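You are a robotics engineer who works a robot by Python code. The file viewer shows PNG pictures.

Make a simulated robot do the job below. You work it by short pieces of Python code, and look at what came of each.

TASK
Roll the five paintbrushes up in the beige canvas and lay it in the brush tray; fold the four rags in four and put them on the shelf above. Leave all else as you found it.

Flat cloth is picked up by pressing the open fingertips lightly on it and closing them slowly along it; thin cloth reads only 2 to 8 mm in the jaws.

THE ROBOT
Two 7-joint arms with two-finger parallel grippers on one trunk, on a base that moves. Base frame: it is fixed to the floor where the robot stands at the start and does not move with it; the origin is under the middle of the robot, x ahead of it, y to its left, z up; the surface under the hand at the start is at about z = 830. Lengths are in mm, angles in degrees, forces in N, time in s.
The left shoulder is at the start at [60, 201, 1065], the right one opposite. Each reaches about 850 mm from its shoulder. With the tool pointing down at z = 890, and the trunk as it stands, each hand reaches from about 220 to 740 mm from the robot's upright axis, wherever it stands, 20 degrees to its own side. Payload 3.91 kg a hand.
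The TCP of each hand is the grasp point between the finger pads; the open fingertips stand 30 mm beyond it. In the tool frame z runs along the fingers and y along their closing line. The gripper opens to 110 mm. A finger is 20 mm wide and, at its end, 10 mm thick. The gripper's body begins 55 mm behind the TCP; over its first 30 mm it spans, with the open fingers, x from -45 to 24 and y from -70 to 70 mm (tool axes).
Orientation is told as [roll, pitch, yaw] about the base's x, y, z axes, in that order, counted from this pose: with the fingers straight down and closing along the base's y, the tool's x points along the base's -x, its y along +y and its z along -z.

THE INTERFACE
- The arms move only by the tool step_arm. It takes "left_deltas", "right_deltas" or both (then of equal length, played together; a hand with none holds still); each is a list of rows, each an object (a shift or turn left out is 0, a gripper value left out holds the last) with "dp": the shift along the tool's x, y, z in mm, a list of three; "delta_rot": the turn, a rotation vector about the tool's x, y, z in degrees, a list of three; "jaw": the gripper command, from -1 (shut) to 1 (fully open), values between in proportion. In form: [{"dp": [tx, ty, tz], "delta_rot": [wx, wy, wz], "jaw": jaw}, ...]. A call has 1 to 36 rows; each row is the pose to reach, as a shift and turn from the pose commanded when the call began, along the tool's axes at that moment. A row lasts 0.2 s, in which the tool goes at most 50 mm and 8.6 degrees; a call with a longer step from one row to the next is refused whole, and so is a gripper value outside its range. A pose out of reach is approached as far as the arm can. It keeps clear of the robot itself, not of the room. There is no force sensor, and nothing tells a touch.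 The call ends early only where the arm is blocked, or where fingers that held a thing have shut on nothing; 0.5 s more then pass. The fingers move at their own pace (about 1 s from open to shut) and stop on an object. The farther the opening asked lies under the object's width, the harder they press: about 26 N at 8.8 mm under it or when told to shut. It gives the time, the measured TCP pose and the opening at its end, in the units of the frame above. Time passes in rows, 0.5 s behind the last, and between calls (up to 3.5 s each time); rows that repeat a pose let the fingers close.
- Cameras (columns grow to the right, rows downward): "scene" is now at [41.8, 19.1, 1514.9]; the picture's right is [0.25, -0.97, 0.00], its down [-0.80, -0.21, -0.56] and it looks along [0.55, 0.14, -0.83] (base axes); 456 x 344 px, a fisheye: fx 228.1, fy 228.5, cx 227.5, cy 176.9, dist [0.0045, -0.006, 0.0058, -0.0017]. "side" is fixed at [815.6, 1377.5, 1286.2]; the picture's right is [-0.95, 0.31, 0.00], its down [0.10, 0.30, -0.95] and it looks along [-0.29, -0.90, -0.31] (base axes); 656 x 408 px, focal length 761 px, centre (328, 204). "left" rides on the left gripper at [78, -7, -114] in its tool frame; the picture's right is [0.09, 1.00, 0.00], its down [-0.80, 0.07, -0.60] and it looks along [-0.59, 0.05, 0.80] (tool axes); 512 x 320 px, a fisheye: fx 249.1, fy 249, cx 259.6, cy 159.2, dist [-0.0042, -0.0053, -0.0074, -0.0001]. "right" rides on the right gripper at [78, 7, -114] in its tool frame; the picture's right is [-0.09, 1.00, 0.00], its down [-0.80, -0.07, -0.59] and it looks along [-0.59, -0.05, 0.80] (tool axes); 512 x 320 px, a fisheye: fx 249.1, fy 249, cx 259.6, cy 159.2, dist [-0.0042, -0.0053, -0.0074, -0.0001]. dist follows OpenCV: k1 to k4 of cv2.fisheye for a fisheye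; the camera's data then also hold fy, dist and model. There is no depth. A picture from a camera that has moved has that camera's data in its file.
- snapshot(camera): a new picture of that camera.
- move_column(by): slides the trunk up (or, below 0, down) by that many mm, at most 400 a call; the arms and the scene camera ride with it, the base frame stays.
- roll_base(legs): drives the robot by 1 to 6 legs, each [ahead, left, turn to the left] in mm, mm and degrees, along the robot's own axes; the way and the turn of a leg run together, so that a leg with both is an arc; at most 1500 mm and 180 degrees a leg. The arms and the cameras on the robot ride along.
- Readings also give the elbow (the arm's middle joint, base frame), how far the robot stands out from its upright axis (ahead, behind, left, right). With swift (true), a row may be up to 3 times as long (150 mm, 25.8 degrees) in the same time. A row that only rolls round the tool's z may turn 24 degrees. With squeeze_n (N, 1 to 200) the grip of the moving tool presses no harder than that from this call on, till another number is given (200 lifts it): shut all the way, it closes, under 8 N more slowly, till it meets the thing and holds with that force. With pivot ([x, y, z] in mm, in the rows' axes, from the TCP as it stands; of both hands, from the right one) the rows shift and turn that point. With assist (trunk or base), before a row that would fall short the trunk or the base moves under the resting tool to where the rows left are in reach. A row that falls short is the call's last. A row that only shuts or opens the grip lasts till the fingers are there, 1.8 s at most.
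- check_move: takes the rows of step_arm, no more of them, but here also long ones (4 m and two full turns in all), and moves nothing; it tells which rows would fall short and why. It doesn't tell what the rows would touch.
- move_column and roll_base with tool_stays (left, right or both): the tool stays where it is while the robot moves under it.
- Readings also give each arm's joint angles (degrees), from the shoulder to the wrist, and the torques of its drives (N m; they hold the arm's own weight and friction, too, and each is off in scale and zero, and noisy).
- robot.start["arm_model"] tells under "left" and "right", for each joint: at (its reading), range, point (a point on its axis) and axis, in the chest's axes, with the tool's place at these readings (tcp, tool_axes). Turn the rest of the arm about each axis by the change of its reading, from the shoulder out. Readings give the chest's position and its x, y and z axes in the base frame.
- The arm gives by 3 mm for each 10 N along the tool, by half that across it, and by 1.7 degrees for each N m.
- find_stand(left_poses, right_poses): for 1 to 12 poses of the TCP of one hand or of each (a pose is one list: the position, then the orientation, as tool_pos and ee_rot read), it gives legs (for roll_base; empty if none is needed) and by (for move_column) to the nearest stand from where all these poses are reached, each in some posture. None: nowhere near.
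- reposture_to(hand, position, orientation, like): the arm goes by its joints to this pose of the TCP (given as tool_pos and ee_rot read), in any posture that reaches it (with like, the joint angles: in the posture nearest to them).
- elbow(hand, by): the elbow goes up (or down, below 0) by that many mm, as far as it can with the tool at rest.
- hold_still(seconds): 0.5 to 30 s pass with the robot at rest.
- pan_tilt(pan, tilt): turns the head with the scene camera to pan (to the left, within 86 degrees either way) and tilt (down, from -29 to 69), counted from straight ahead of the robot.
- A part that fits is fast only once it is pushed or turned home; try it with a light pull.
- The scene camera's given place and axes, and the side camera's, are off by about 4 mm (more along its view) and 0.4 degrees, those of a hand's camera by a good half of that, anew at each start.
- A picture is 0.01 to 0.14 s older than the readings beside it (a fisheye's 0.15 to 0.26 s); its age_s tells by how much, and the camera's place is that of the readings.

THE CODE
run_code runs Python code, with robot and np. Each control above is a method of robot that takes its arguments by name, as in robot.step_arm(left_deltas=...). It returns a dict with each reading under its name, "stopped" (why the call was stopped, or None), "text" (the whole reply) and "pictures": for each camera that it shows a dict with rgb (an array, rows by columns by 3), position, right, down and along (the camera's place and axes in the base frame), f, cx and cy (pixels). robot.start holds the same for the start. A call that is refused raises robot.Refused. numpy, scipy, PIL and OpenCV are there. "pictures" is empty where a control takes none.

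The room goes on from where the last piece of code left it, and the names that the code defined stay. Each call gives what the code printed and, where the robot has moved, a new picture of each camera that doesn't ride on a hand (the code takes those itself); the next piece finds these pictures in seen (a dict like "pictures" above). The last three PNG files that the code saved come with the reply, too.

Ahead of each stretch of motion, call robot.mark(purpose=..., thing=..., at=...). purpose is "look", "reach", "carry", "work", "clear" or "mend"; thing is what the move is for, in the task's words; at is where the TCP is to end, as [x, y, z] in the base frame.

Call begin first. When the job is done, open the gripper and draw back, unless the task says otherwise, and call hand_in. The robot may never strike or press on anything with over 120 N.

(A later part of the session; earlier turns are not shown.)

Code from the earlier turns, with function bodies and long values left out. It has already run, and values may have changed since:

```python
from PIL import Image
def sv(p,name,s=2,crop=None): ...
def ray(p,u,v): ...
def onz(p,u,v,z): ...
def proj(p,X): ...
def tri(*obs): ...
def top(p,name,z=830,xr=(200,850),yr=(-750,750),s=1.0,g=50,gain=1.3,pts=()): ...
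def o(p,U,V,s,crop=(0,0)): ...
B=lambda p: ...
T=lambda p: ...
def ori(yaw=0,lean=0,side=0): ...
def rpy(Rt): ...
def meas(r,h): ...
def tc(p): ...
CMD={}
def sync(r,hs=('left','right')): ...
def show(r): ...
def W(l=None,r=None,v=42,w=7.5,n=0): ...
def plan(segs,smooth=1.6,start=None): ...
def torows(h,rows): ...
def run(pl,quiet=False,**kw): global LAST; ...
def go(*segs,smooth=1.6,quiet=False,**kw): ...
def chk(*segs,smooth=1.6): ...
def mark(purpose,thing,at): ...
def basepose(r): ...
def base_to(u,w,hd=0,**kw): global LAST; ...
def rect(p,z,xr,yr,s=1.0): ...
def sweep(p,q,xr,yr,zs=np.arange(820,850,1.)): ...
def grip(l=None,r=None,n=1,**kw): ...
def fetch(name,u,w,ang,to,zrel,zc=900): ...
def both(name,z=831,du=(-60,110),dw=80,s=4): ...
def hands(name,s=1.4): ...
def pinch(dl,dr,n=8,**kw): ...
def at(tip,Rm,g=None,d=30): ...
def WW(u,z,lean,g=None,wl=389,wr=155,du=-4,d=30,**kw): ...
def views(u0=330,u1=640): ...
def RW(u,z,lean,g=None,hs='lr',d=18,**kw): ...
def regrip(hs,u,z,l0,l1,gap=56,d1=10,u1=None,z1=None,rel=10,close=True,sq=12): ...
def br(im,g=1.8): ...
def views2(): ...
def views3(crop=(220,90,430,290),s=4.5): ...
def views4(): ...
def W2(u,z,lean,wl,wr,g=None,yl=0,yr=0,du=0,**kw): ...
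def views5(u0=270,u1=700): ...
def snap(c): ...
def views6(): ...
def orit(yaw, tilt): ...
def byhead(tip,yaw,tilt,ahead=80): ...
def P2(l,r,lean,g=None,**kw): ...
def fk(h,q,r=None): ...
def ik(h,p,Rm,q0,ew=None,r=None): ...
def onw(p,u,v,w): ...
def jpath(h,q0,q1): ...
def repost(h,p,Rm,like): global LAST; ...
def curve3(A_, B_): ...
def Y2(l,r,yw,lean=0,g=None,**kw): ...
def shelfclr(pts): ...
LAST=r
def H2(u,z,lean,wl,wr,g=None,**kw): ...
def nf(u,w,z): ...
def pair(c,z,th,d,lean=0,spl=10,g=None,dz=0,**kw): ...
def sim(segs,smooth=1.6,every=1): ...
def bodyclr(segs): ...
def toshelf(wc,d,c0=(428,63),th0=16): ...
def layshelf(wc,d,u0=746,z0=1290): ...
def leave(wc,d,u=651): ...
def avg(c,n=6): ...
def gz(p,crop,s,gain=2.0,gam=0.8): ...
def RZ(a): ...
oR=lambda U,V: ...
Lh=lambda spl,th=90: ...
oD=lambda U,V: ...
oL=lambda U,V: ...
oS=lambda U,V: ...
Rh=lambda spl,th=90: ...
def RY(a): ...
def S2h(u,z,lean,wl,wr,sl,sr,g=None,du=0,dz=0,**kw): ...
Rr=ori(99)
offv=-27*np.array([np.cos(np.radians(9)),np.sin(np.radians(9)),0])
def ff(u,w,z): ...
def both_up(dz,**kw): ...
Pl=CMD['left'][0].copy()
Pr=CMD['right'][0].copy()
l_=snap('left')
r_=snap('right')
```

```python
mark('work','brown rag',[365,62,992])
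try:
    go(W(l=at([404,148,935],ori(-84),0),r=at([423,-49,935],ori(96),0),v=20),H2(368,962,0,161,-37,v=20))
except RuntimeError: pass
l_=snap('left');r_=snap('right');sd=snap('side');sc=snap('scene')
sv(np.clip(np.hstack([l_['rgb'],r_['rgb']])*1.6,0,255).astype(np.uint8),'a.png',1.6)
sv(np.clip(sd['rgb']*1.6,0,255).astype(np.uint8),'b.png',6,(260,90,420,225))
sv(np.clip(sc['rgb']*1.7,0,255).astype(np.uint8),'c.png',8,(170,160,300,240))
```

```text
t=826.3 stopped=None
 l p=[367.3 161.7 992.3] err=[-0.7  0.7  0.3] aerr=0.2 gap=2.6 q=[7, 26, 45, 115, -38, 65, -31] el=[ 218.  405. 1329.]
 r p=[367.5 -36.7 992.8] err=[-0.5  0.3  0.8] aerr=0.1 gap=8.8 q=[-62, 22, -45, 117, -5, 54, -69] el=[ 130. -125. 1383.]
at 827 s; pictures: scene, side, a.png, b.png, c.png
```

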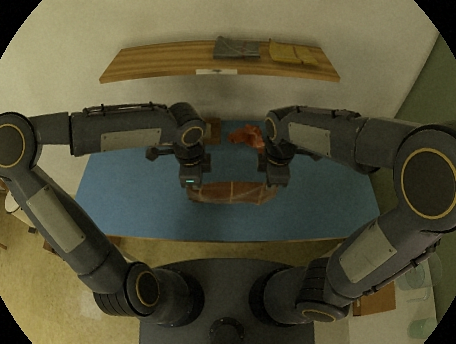

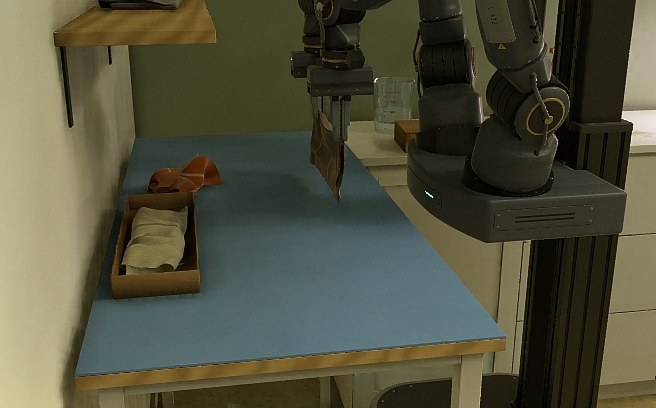

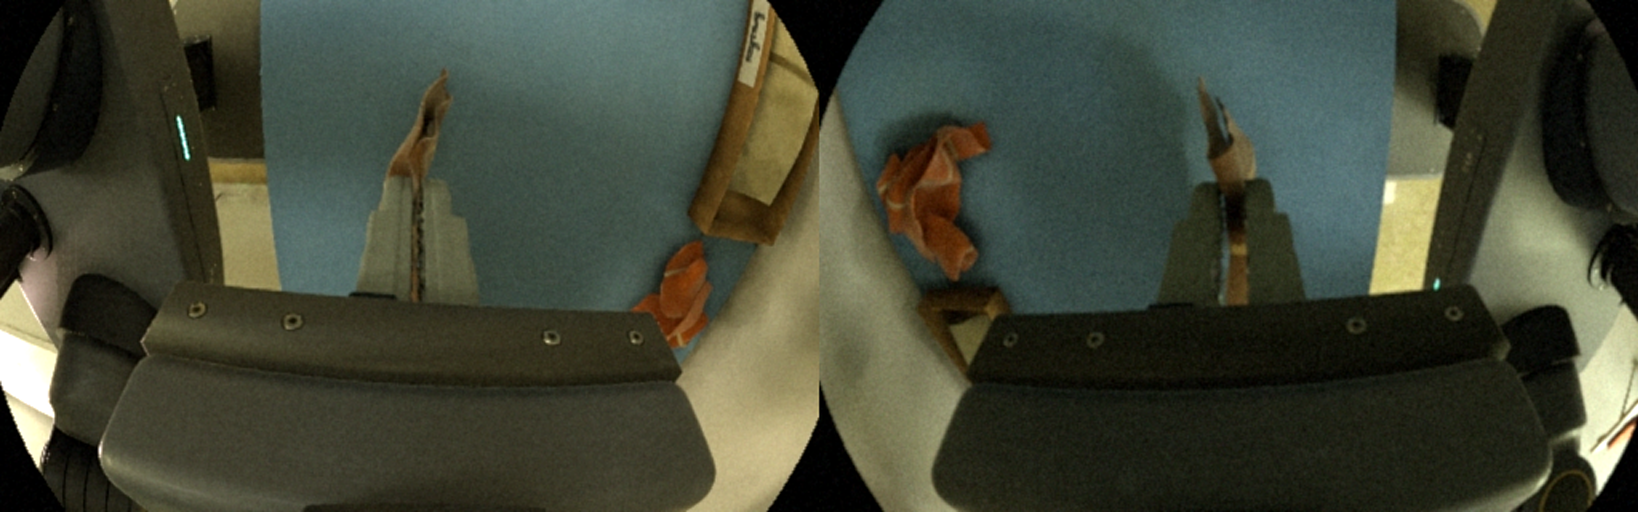

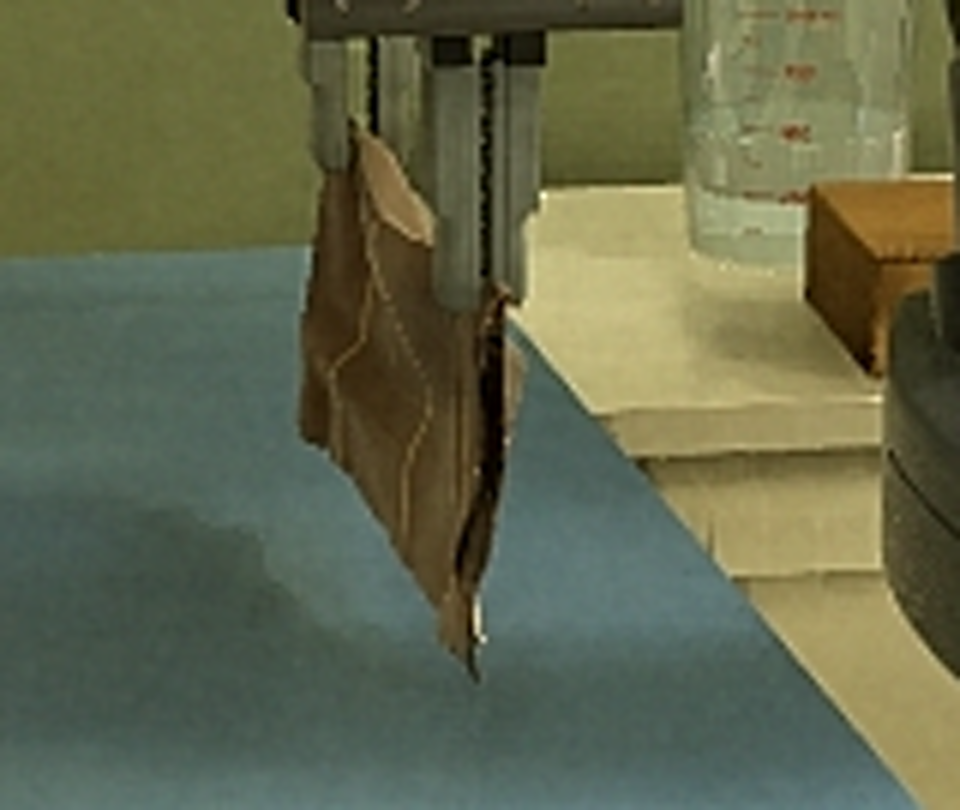

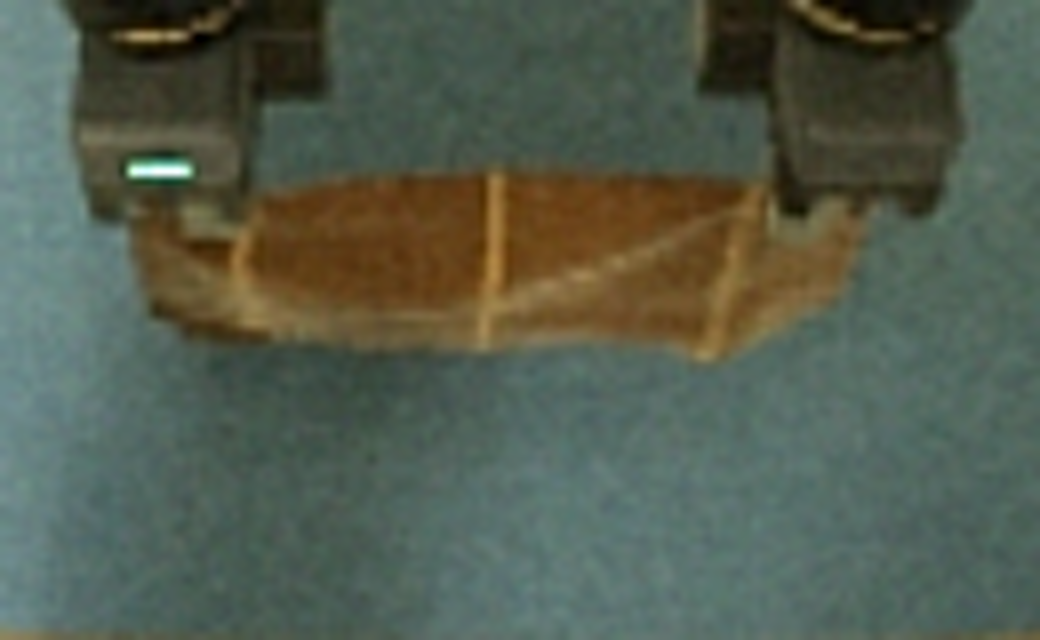

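```python
mark('work','brown rag',[505,62,868])
go(H2(410,932,4,162,-38,v=20),H2(470,866,20,162,-38,v=22),H2(494,841,25,162,-38,v=16),quiet=True)
mark('clear','brown rag',[500,62,920])
go(H2(496,843,25,162,-38,g=20,n=2),H2(509,860,22,162,-38,g=26,v=14),H2(509,888,14,162,-38,g=36,v=25),smooth=1.2)
l_=snap('left');r_=snap('right');sd=snap('side');sc=snap('scene')
top(sc,'c.png',833,(320,580),(-100,230),3,50,gain=1.8)
sv(np.clip(sd['rgb']*1.7,0,255).astype(np.uint8),'b.png',7,(215,140,375,230))
sv(np.clip(np.hstack([l_['rgb'],r_['rgb']])*1.7,0,255).astype(np.uint8),'a.png',1.6)
s=[W(l=at([512,125,895],ori(-128,9),50),r=at([445,-22,895],ori(48,2),50)),W(l=at([505,80,880],ori(-165,10),56),r=at([408,40,880],ori(14,-9),56)),pair((452,62),855,0,94,g=56)]
chk(*s);sim(s,every=2)
```

```text
t=832.0 stopped=None
 l p=[516.1 162.4 917.1] err=[-0.2  0.4 -0. ] aerr=0.2 gap=35.6 q=[4, 56, 35, 76, -42, 82, -48] el=[ 351.  367. 1218.]
 r p=[515.7 -37.9 917.7] err=[-0.6  0.1  0.6] aerr=0.2 gap=36.4 q=[-31, 53, -33, 79, 8, 71, -86] el=[ 303.  -60. 1289.]
15 rows: every row is in reach
 0 | l tcp[516, 160, 917] q=[4, 57, 36, 76, -42, 81, -50] e=0 el=[354, 366, 1217] sh=65 | r tcp[513, -37, 918] q=[-32, 53, -34, 80, 9, 70, -84] e=0 el=[302, -58, 1290] sh=67
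 2 | l tcp[516, 149, 920] q=[4, 57, 38, 76, -44, 81, -59] e=0 el=[356, 364, 1215] sh=65 | r tcp[491, -32, 920] q=[-37, 49, -38, 88, 12, 63, -73] e=0 el=[277, -51, 1310] sh=86
 4 | l tcp[517, 137, 922] q=[4, 58, 40, 77, -47, 81, -69] e=0 el=[358, 361, 1212] sh=65 | r tcp[468, -27, 923] q=[-44, 47, -43, 97, 14, 56, -60] e=0 el=[249, -39, 1326] sh=116
 6 | l tcp[516, 124, 924] q=[4, 59, 42, 77, -49, 81, -79] e=0 el=[361, 359, 1208] sh=66 | r tcp[446, -19, 924] q=[-52, 46, -48, 104, 17, 50, -47] e=0 el=[221, -24, 1338] sh=149
 8 | l tcp[514, 107, 919] q=[3, 61, 44, 76, -51, 81, -91] e=0 el=[368, 351, 1197] sh=71 | r tcp[429, 3, 919] q=[-60, 46, -51, 110, 23, 43, -34] e=0 el=[197, -3, 1341] sh=181
10 | l tcp[512, 89, 913] q=[2, 64, 46, 75, -53, 82, -103] e=0 el=[376, 341, 1185] sh=77 | r tcp[412, 27, 913] q=[-68, 49, -54, 114, 29, 38, -21] e=0 el=[170, 24, 1339] sh=214
12 | l tcp[508, 72, 898] q=[1, 67, 48, 74, -55, 82, -115] e=0 el=[384, 331, 1170] sh=90 | r tcp[402, 50, 899] q=[-73, 54, -55, 116, 36, 34, -9] e=0 el=[154, 54, 1328] sh=238
14 | l tcp[504, 62, 885] q=[1, 70, 48, 74, -57, 82, -122] e=0 el=[389, 325, 1160] sh=104 | r tcp[400, 62, 885] q=[-73, 57, -54, 116, 41, 32, -3] e=0 el=[154, 70, 1317] sh=246
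at 832 s; pictures: scene, side, c.png, b.png, a.png
```

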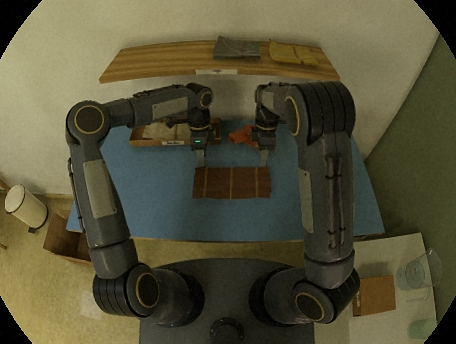

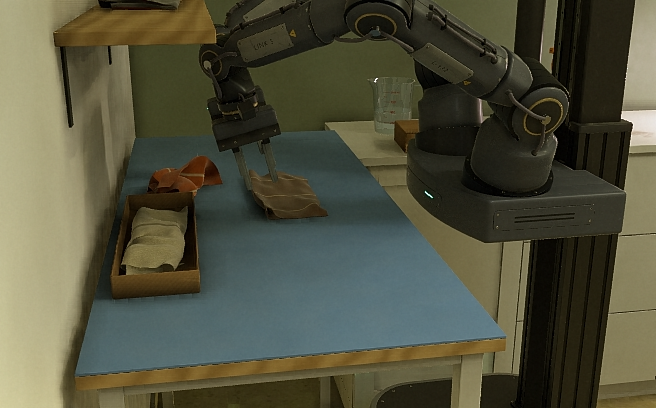

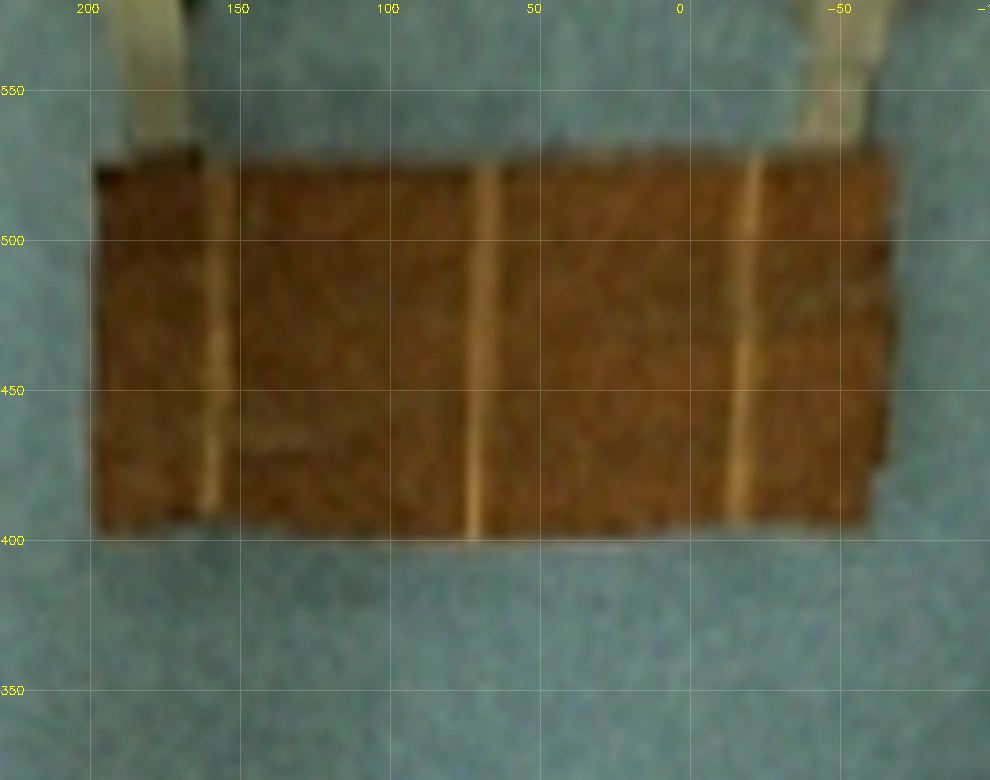

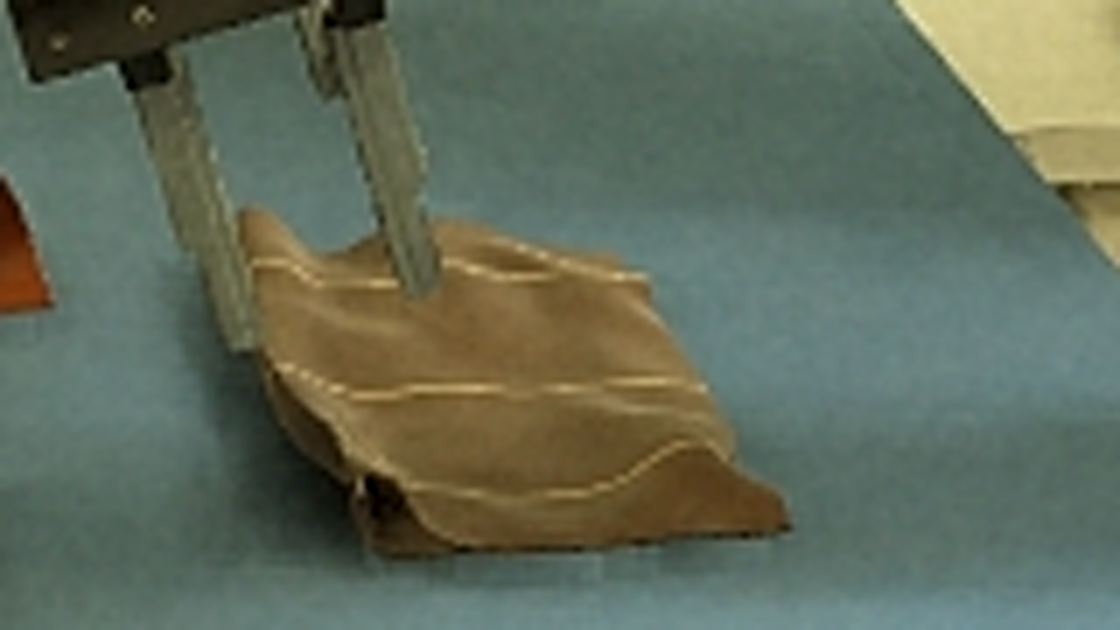

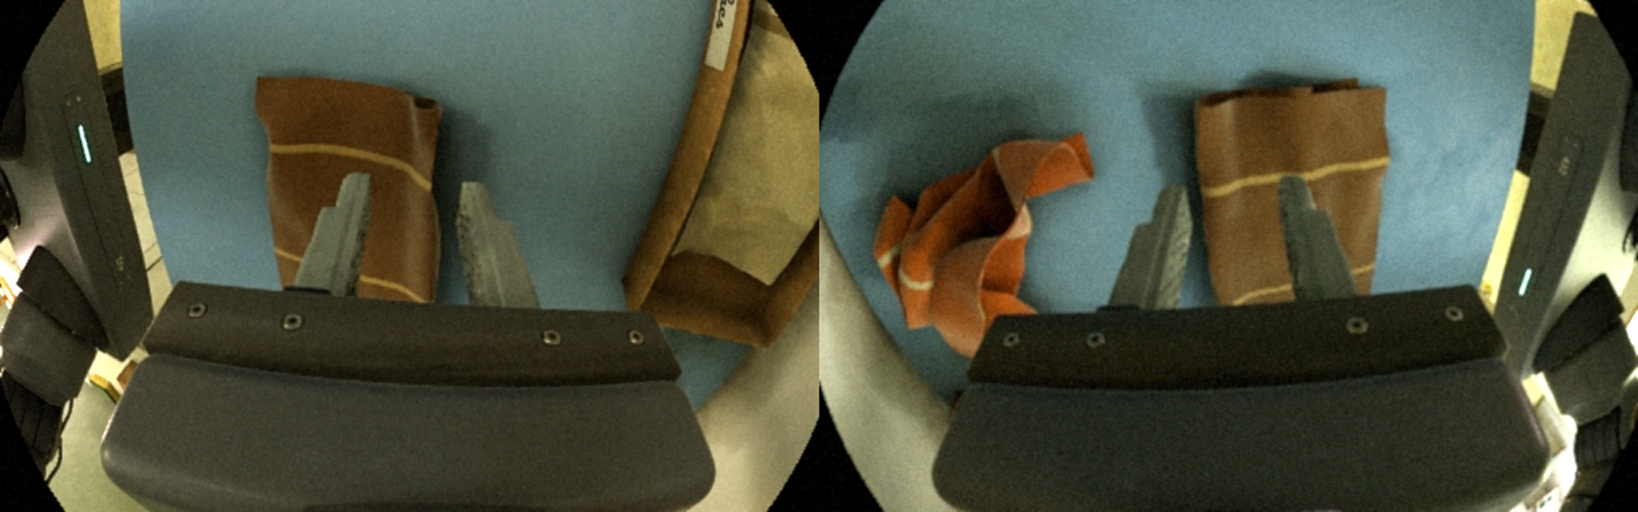

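```python
pt,Rt,_=at([440,-20,905],ori(42,0))
q1,e,pts=ik('right',pt,Rt,np.array([3,35,28,103,-40,60,-2.]),ew=-225);print(q1.round(),e,pts[3].round())
q0=np.array(LAST['right_joint angles'])
for t in np.linspace(0,1,7):
    P_,Q_,pts=fk('right',q0+(q1-q0)*t);print(round(t,2),(P_+30*Q_[:,2]).round(),Q_[:,2].round(2),pts[3].round(),round(shelfclr(pts)))
```

```text
[  3.  36.  29. 106. -42.  58.   8.] 0.0003730185802405479 [ 271. -225. 1304.]
0.0 [507. -39. 889.] [-0.24 -0.   -0.97] [ 304.  -60. 1288.] 65
0.17 [483. -42. 875.] [-0.28 -0.01 -0.96] [ 307.  -91. 1291.] 86
0.33 [463. -42. 869.] [-0.29 -0.02 -0.96] [ 307. -121. 1294.] 102
0.5 [449. -39. 870.] [-0.27 -0.02 -0.96] [ 303. -150. 1296.] 114
0.67 [441. -34. 876.] [-0.21 -0.02 -0.98] [ 295. -177. 1298.] 125
0.83 [439. -28. 888.] [-0.12 -0.02 -0.99] [ 284. -202. 1301.] 138
1.0 [440. -20. 905.] [ 0. -0. -1.] [ 271. -225. 1304.] 158
at 832 s; pictures: none, as the robot has not moved
```

```python
mark('reach','brown rag',[455,64,885])
pt,Rt,_=at([440,-20,915],ori(42,0));q1,e,pts=ik('right',pt,Rt,q1,ew=-228)
repost('right',pt,Rt,q1)
s=[W(l=at([512,115,892],ori(-135,9),54),r=at([425,5,897],ori(28,-4),54)),W(l=at([505,78,878],ori(-167,10),58),r=at([410,44,878],ori(11,-9),58)),pair((457,65),858,-1,92,g=58)]
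go(*s)
l_=snap('left');r_=snap('right');sd=snap('side')
a_=top(l_,None,833,(360,560),(-90,220),2.6,20,gain=2.2,pts=[CMD['left'][0]]);b_=top(r_,None,833,(360,560),(-90,220),2.6,20,gain=2.2,pts=[CMD['right'][0]])
Image.fromarray(np.hstack([a_,b_])).save('a.png')
sv(np.clip(np.hstack([l_['rgb'][40:210,70:450],r_['rgb'][40:210,70:450]])*2.2,0,255).astype(np.uint8),'c.png',2.3)
```

```text
t=834.4 stopped=None
 l p=[515.6 162.1 917.1] err=[-0.7  0.1 -0. ] aerr=0.3 gap=35.6 q=[4, 56, 35, 76, -42, 82, -48] el=[ 351.  367. 1218.]
 r p=[440.  -19.9 945.2] err=[0. 0. 0.] aerr=0.0 gap=36.4 q=[2, 34, 29, 106, -41, 60, 7] el=[ 262. -224. 1309.]
t=837.6 stopped=None
 l p=[507.1  63.6 888.2] err=[-1.1 -0.5  0.7] aerr=0.4 gap=57.7 q=[0, 70, 49, 73, -57, 83, -123] el=[ 387.  326. 1159.]
 r p=[406.3  66.1 888.4] err=[0.5 0.2 0.9] aerr=0.3 gap=58.5 q=[-23, 41, 12, 114, -52, 40, 77] el=[ 275. -126. 1319.]
at 838 s; pictures: scene, side, a.png, c.png
```

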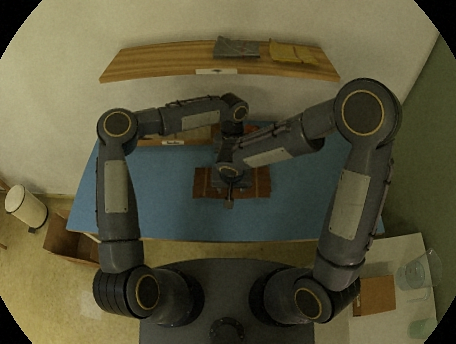

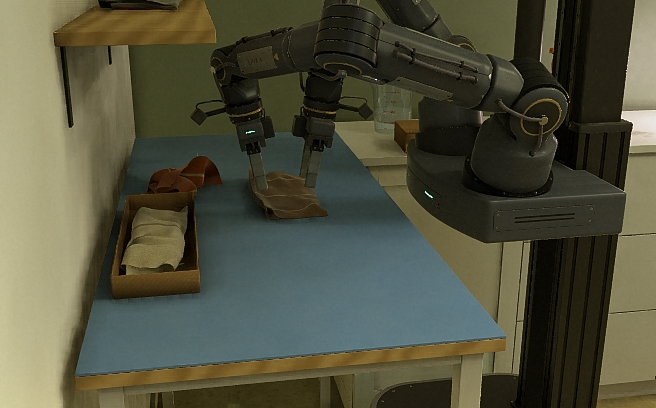

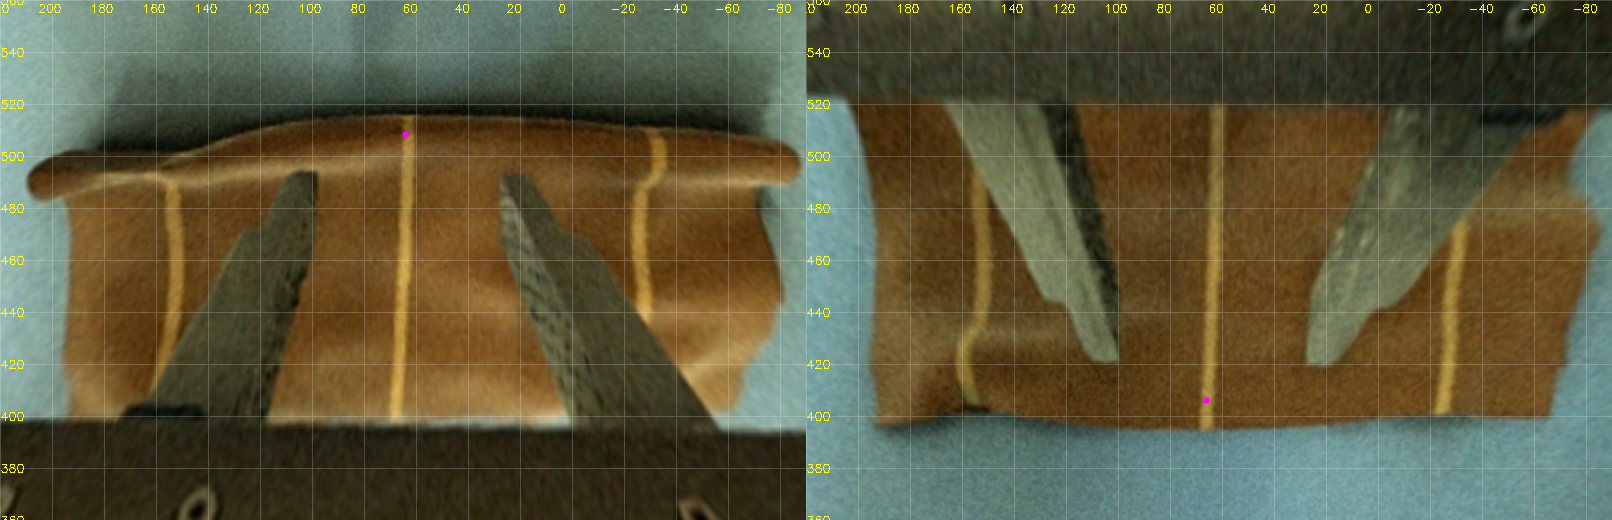

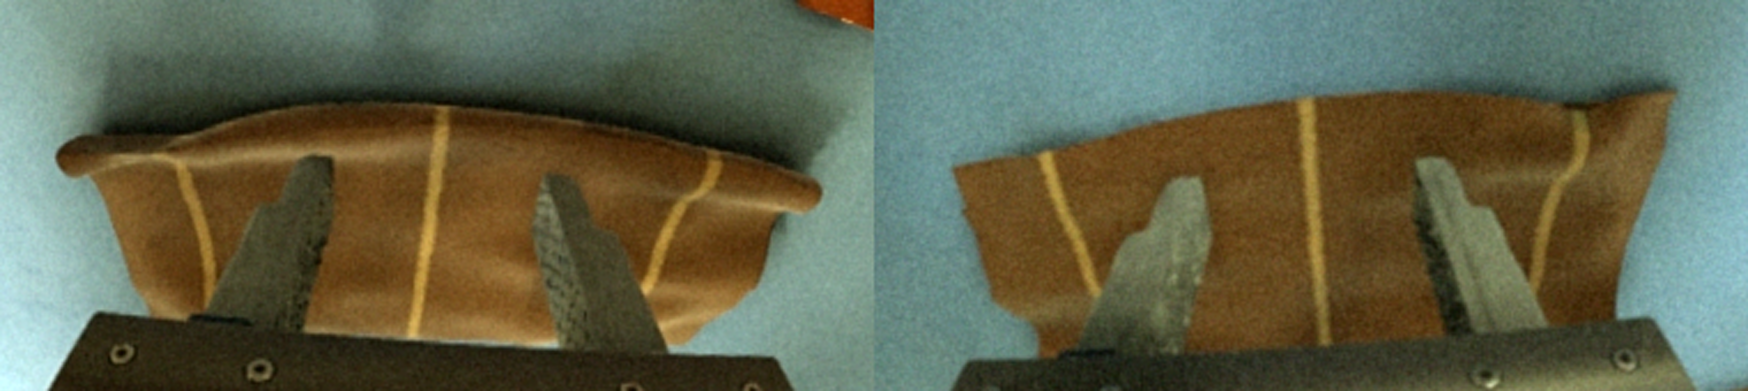

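```python
mark('work','brown rag',[464,63,861])
go(pair((464,63),832,-1,84,g=58,v=14),smooth=1.0,quiet=True)
pinch([-1,0,0],[1,0,0],n=7)
l_=snap('left');r_=snap('right')
im1=np.hstack([l_['rgb'][40:210,90:430],r_['rgb'][40:210,90:430]])
sv(np.clip(im1*2.2,0,255).astype(np.uint8),'c.png',2.5)
sd=snap('side');sv(np.clip(sd['rgb']*1.7,0,255).astype(np.uint8),'b.png',7,(215,140,375,230))
```

```text
t=849.4 stopped=None
 l p=[510.1  61.7 863.3] err=[-0.1 -0.5  1.8] aerr=0.4 gap=7.8 q=[1, 72, 47, 73, -58, 81, -123] el=[ 392.  322. 1146.]
 r p=[418.1  64.4 863.7] err=[0.3 0.6 2.2] aerr=0.3 gap=3.6 q=[-22, 45, 11, 113, -55, 37, 78] el=[ 294. -119. 1303.]
at 849 s; pictures: scene, side, c.png, b.png
```

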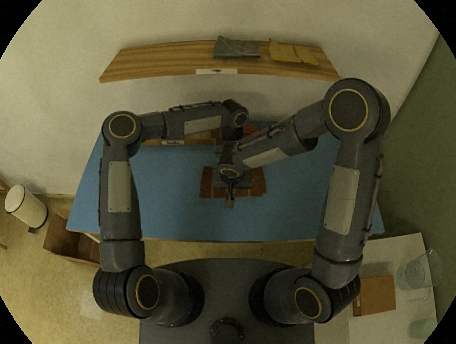

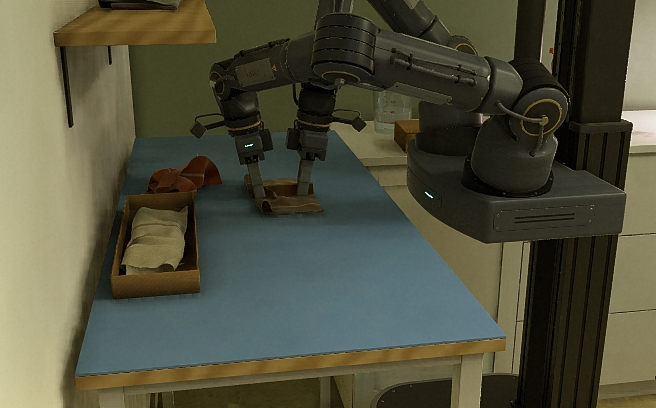

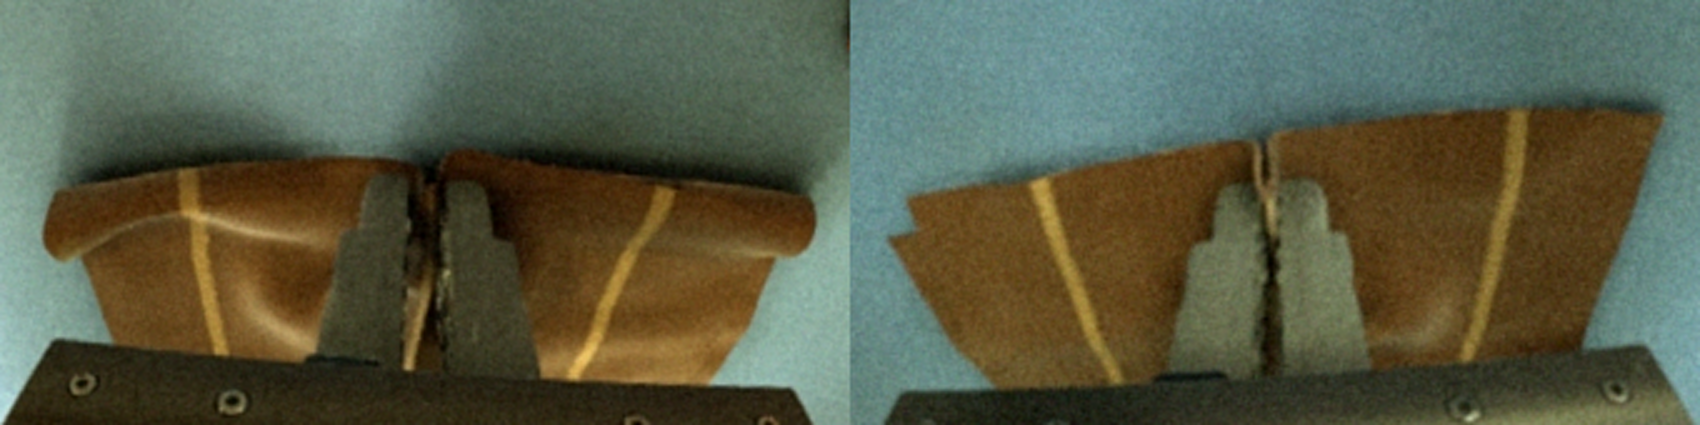

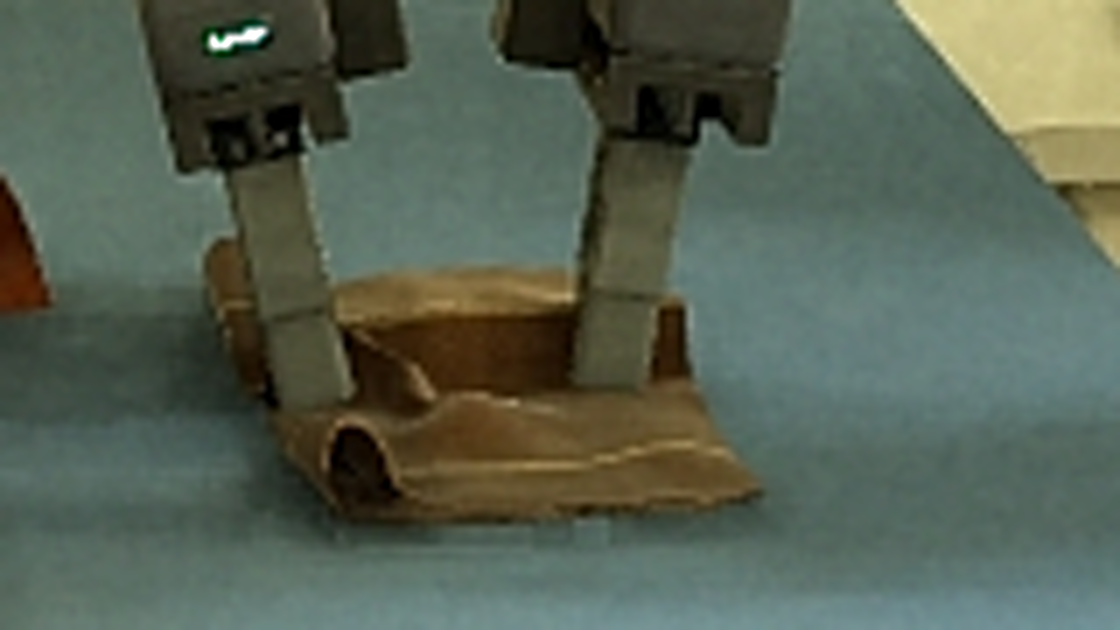

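```python
try:
    go(pair((464,63),834.6,-1,82,g=0,n=2),pair((464,63),835.5,-1,82,g=0,n=2),pair((464,63),841,-1,82,g=0,v=4),pair((456,64),882,3,82,g=0,v=14),smooth=1.0)
except RuntimeError: pass
l_=snap('left');r_=snap('right')
im1=np.hstack([l_['rgb'][40:210,90:430],r_['rgb'][40:210,90:430]])
sv(np.clip(im1*2.2,0,255).astype(np.uint8),'c.png',2.5)
sd=snap('side');sv(np.clip(sd['rgb']*1.7,0,255).astype(np.uint8),'b.png',7,(215,130,375,230))
s=toshelf(215,82,(435,66));chk(*s);sim(s,every=3)
```

```text
t=852.0 stopped=None
 l p=[501.   66.6 912.2] err=[-1.1  0.1  0.7] aerr=0.3 gap=3.9 q=[1, 67, 50, 75, -55, 84, -119] el=[ 380.  334. 1173.]
 r p=[410.1  61.6 912.1] err=[0.3 0.1 0.6] aerr=0.0 gap=3.6 q=[-20, 38, 16, 113, -49, 44, 68] el=[ 266. -146. 1324.]
28 rows: every row is in reach
 0 | l tcp[500, 68, 920] q=[1, 66, 51, 75, -55, 84, -117] e=0 el=[380, 335, 1177] sh=79 | r tcp[408, 61, 920] q=[-19, 37, 17, 113, -48, 44, 66] e=0 el=[263, -151, 1326] sh=228
 3 | l tcp[477, 81, 993] q=[3, 55, 53, 80, -47, 86, -103] e=0 el=[349, 359, 1225] sh=85 | r tcp[391, 53, 993] q=[-15, 26, 26, 113, -39, 53, 45] e=0 el=[215, -190, 1347] sh=238
 6 | l tcp[454, 102, 1035] q=[7, 44, 54, 89, -41, 80, -84] e=0 el=[303, 391, 1270] sh=133 | r tcp[390, 50, 1033] q=[-10, 21, 32, 111, -36, 57, 20] e=0 el=[192, -210, 1352] sh=247
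 9 | l tcp[431, 123, 1075] q=[10, 31, 54, 95, -35, 75, -66] e=0 el=[243, 408, 1312] sh=191 | r tcp[390, 46, 1072] q=[-5, 17, 38, 108, -31, 61, -7] e=0 el=[171, -225, 1355] sh=257
12 | l tcp[422, 159, 1143] q=[16, 12, 55, 100, -29, 68, -59] e=0 el=[140, 413, 1353] sh=271 | r tcp[403, 70, 1141] q=[-9, 15, 42, 101, -36, 66, -19] e=0 el=[161, -221, 1359] sh=297
15 | l tcp[429, 204, 1230] q=[18, -6, 46, 99, -21, 58, -64] e=0 el=[35, 385, 1369] sh=348 | r tcp[428, 112, 1230] q=[-18, 18, 44, 89, -50, 71, -26] e=0 el=[171, -202, 1362] sh=349
18 | l tcp[486, 243, 1319] q=[20, -6, 43, 89, -23, 49, -72] e=0 el=[38, 385, 1369] sh=366 | r tcp[486, 151, 1319] q=[-29, 25, 40, 74, -68, 71, -27] e=0 el=[200, -161, 1359] sh=366
21 | l tcp[588, 260, 1338] q=[15, 9, 40, 80, -40, 37, -68] e=0 el=[120, 408, 1359] sh=298 | r tcp[588, 167, 1338] q=[-30, 36, 34, 61, -80, 61, -31] e=0 el=[245, -123, 1339] sh=298
24 | l tcp[674, 261, 1329] q=[9, 21, 33, 71, -53, 26, -63] e=0 el=[191, 406, 1340] sh=224 | r tcp[674, 169, 1329] q=[-28, 45, 30, 51, -88, 49, -32] e=0 el=[284, -99, 1311] sh=224
27 | l tcp[719, 261, 1316] q=[6, 28, 29, 66, -58, 20, -61] e=0 el=[229, 399, 1324] sh=181 | r tcp[719, 169, 1316] q=[-27, 51, 29, 44, -92, 42, -32] e=0 el=[307, -82, 1289] sh=181
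at 852 s; pictures: scene, side, c.png, b.png
```

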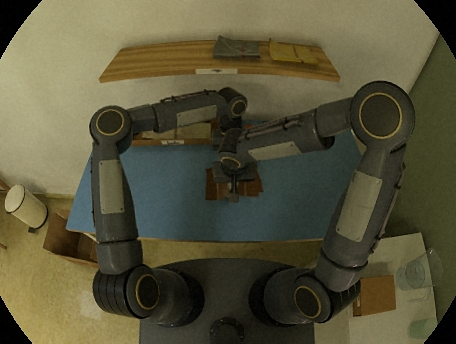

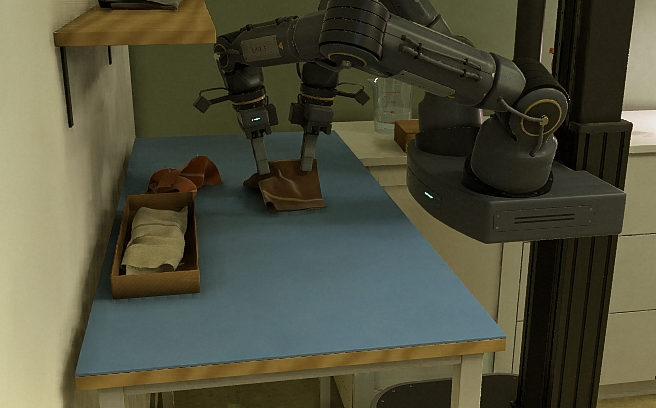

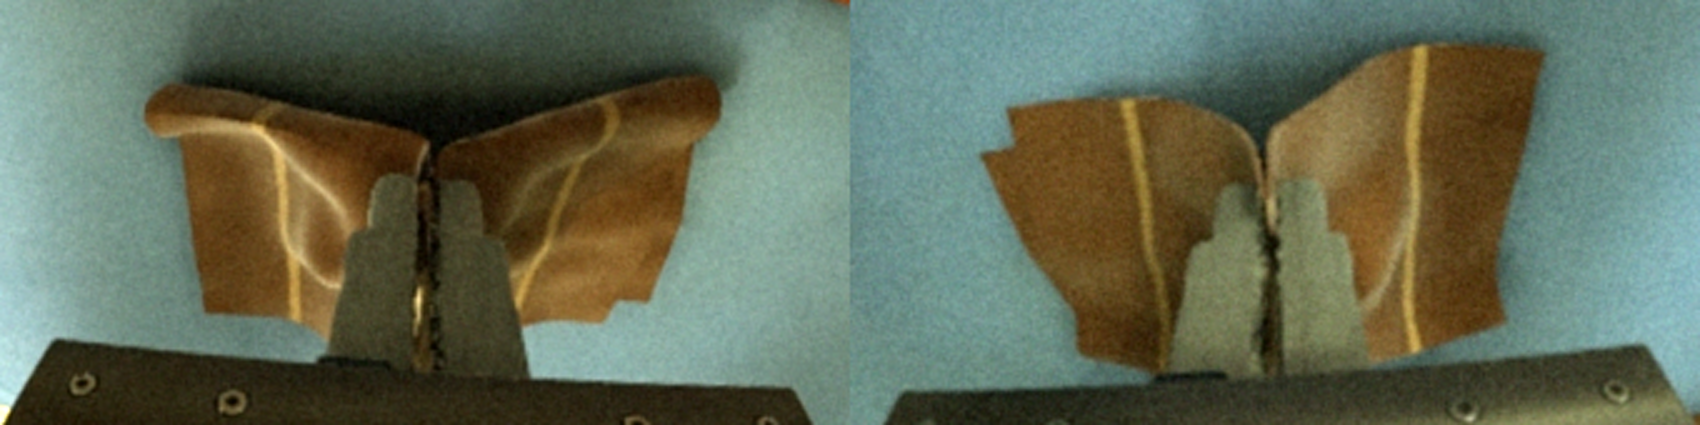

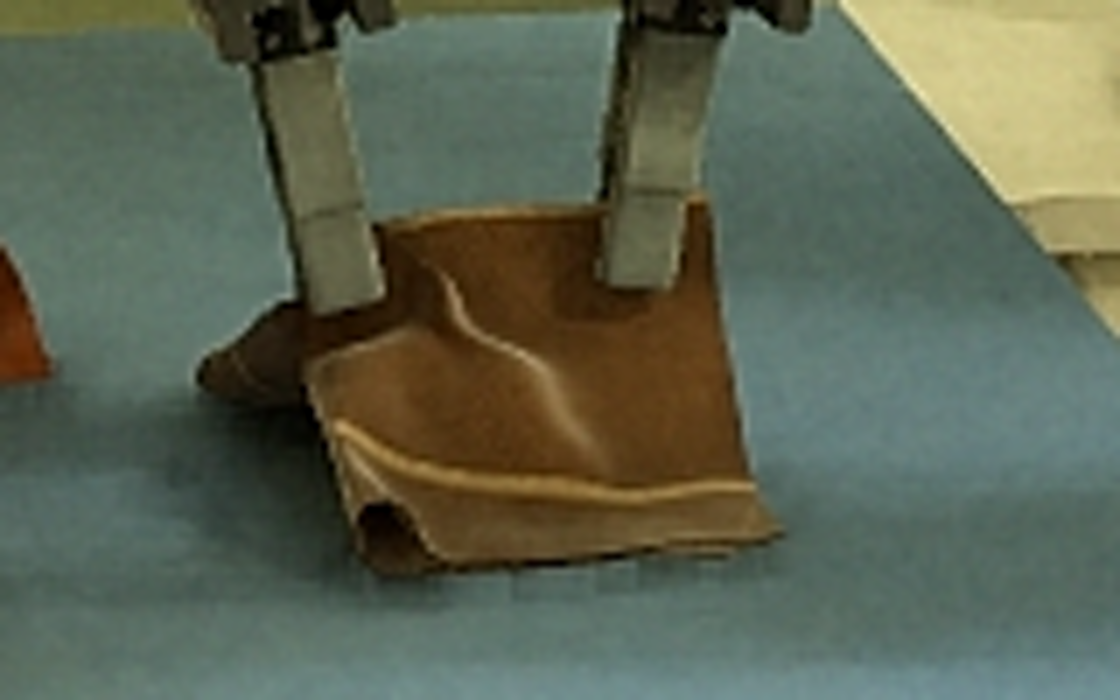

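```python
s=toshelf(210,82,(435,66))
s[-3]=pair((620,210),1338,90,82,lean=-66,g=0,v=38);s[-2]=pair((700,210),1332,90,82,lean=-74,g=0,v=30);s[-1]=pair((750,210),1320,90,82,lean=-78,g=0,v=22)
mark('carry','brown rag',[625,210,1222])
go(*s)
l_=snap('left');r_=snap('right');sc=snap('scene');sd=snap('side')
sv(np.clip(np.hstack([l_['rgb'][30:200,100:290],r_['rgb'][30:200,230:420]])*2,0,255).astype(np.uint8),'c.png',4.4)
sv(np.clip(sc['rgb']*1.5,0,255).astype(np.uint8),'a.png',8,(110,0,250,85))
sv(np.clip(sd['rgb']*1.5,0,255).astype(np.uint8),'b.png',5,(40,0,260,70))
```

```text
t=858.9 stopped=None
 l p=[ 720.9  256.1 1326.6] err=[-0.2 -0.1  0.5] aerr=0.3 gap=3.9 q=[12, 31, 44, 64, -70, 27, -57] el=[ 241.  416. 1309.]
 r p=[ 720.1  162.9 1327.3] err=[-1.  -0.9  1.2] aerr=0.4 gap=3.6 q=[-25, 51, 33, 43, -92, 44, -36] el=[ 308.  -88. 1289.]
at 859 s; pictures: scene, side, c.png, a.png, b.png
```

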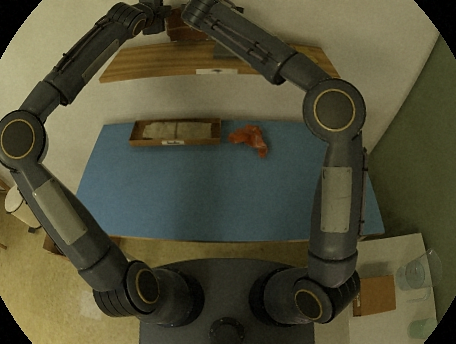

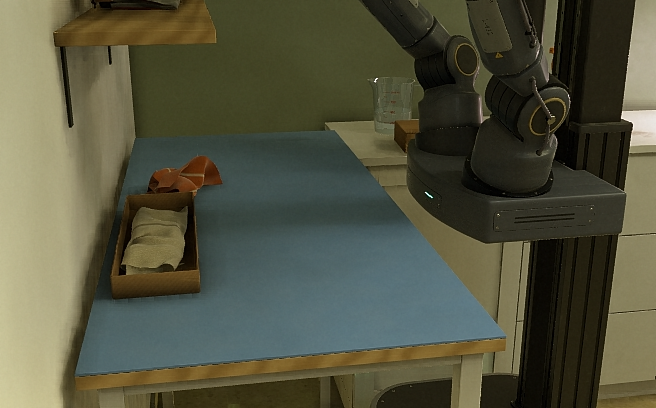

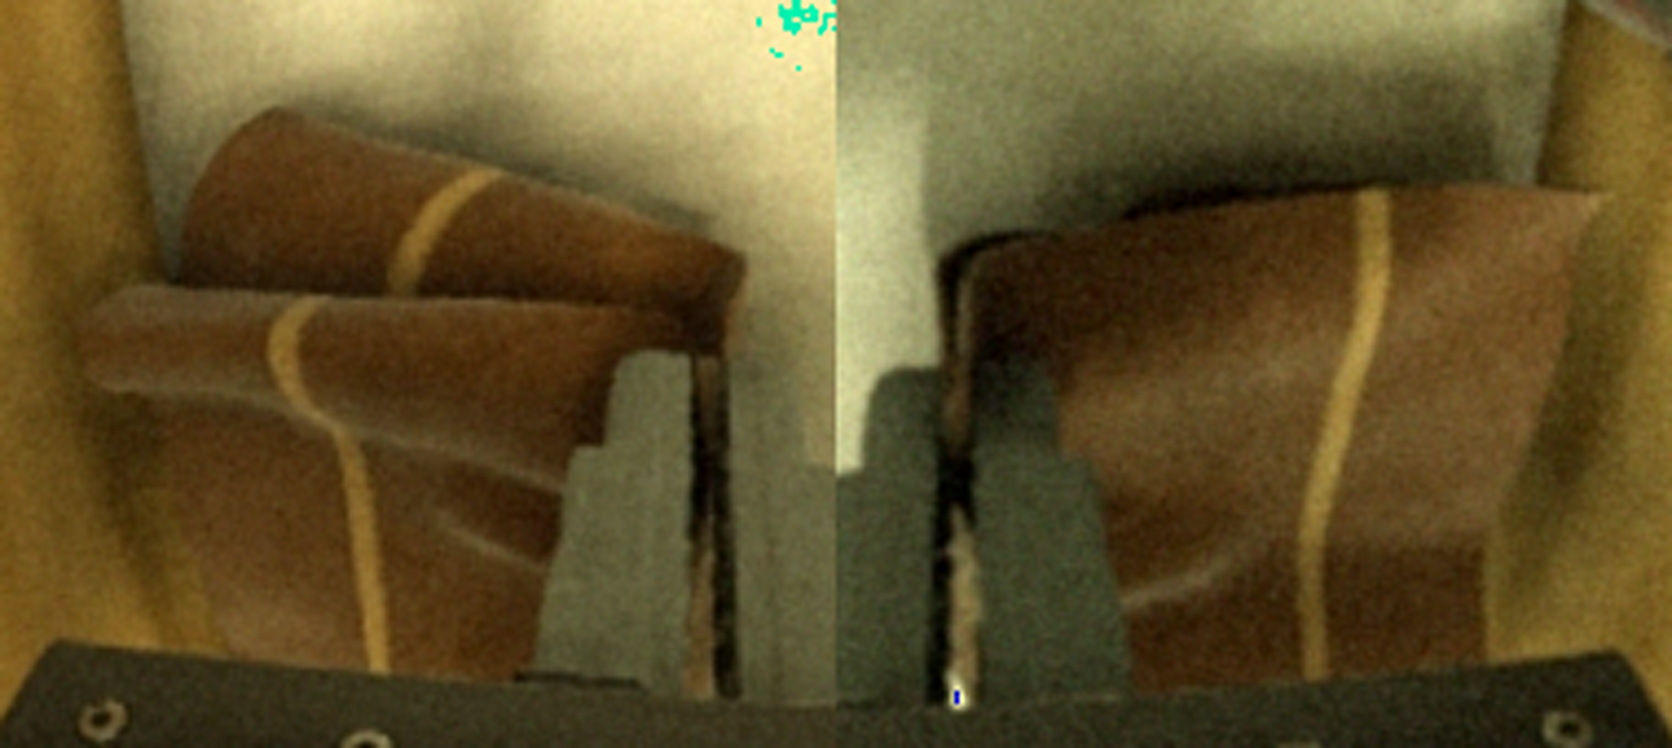

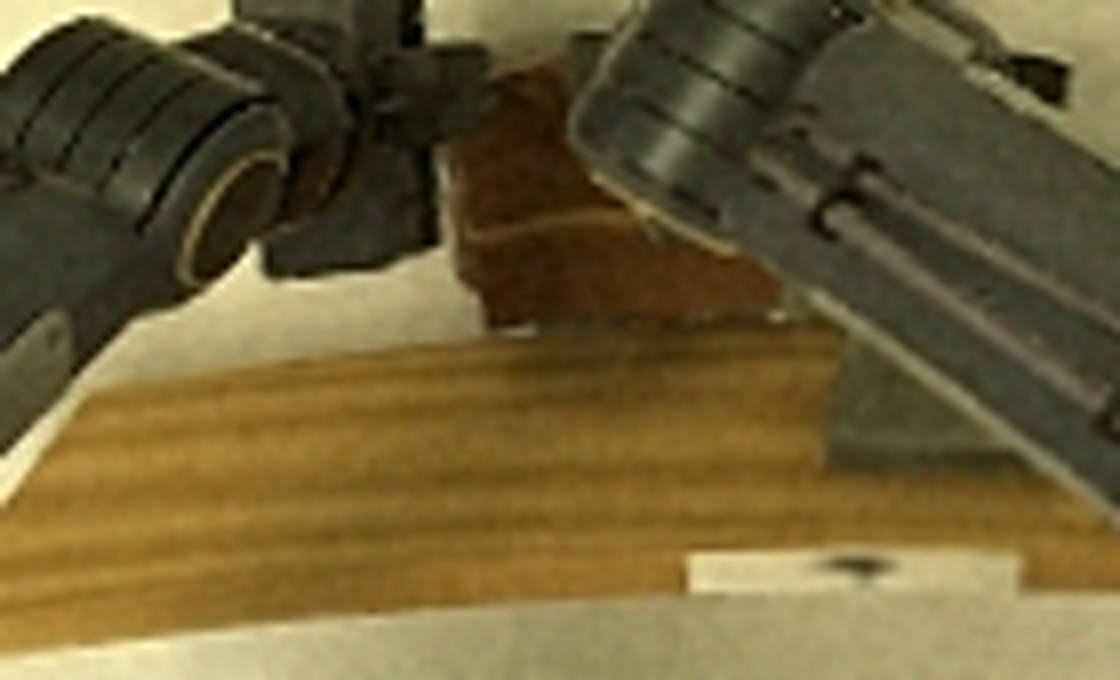

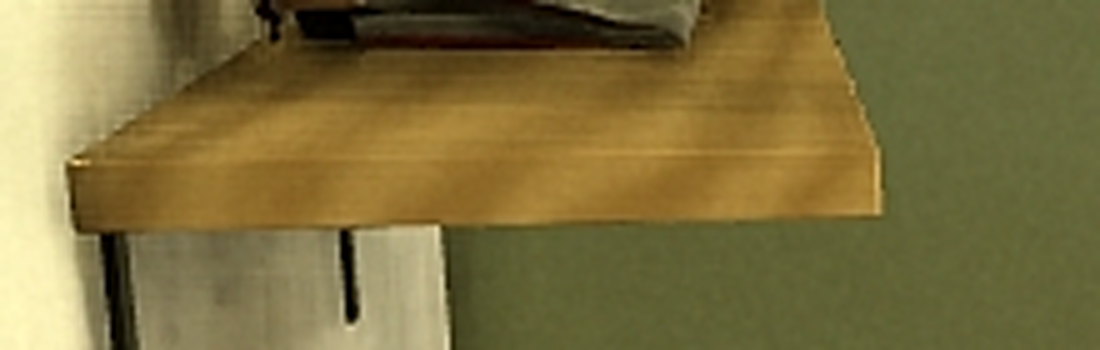

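```python
print(onw(*o(l_,80,340,4.4,(100,30)),255).round(),onw(*o(r_,1612-836,195,4.4,(230,30)),145).round())
lay=[pair((746,210),1300,90,82,lean=-78,g=0,v=14),pair((713,210),1290,90,82,lean=-74,g=0,v=14),pair((675,210),1256,90,82,lean=-64,g=0,v=16),pair((646,210),1207,90,82,lean=-54,g=0,v=14)]
print(bodyclr(lay));chk(*lay)
go(*lay,smooth=1.2)
l_=snap('left');r_=snap('right');sc=snap('scene');sd=snap('side')
Image.fromarray(np.hstack([gz(l_,(110,0,400,210),2.9,1.6,1),gz(r_,(110,0,400,210),2.9,1.6,1)])).save('c.png')
Image.fromarray(gz(sd,(40,0,260,70),6,1.6,1)).save('b.png')
```

```text
[ 734.  255. 1217.] [ 749.  145. 1207.]
39.33828955356429
13 rows: every row is in reach
t=862.4 stopped=None
 l p=[ 621.8  256.2 1224.5] err=[-0.3 -0.   0.1] aerr=0.2 gap=3.9 q=[22, 20, 48, 84, -52, 40, -60] el=[ 178.  433. 1333.]
 r p=[ 621.3  162.6 1224.9] err=[-0.8 -1.2  0.5] aerr=0.4 gap=3.6 q=[-20, 42, 38, 67, -78, 58, -28] el=[ 281. -133. 1314.]
at 862 s; pictures: scene, side, c.png, b.png
```

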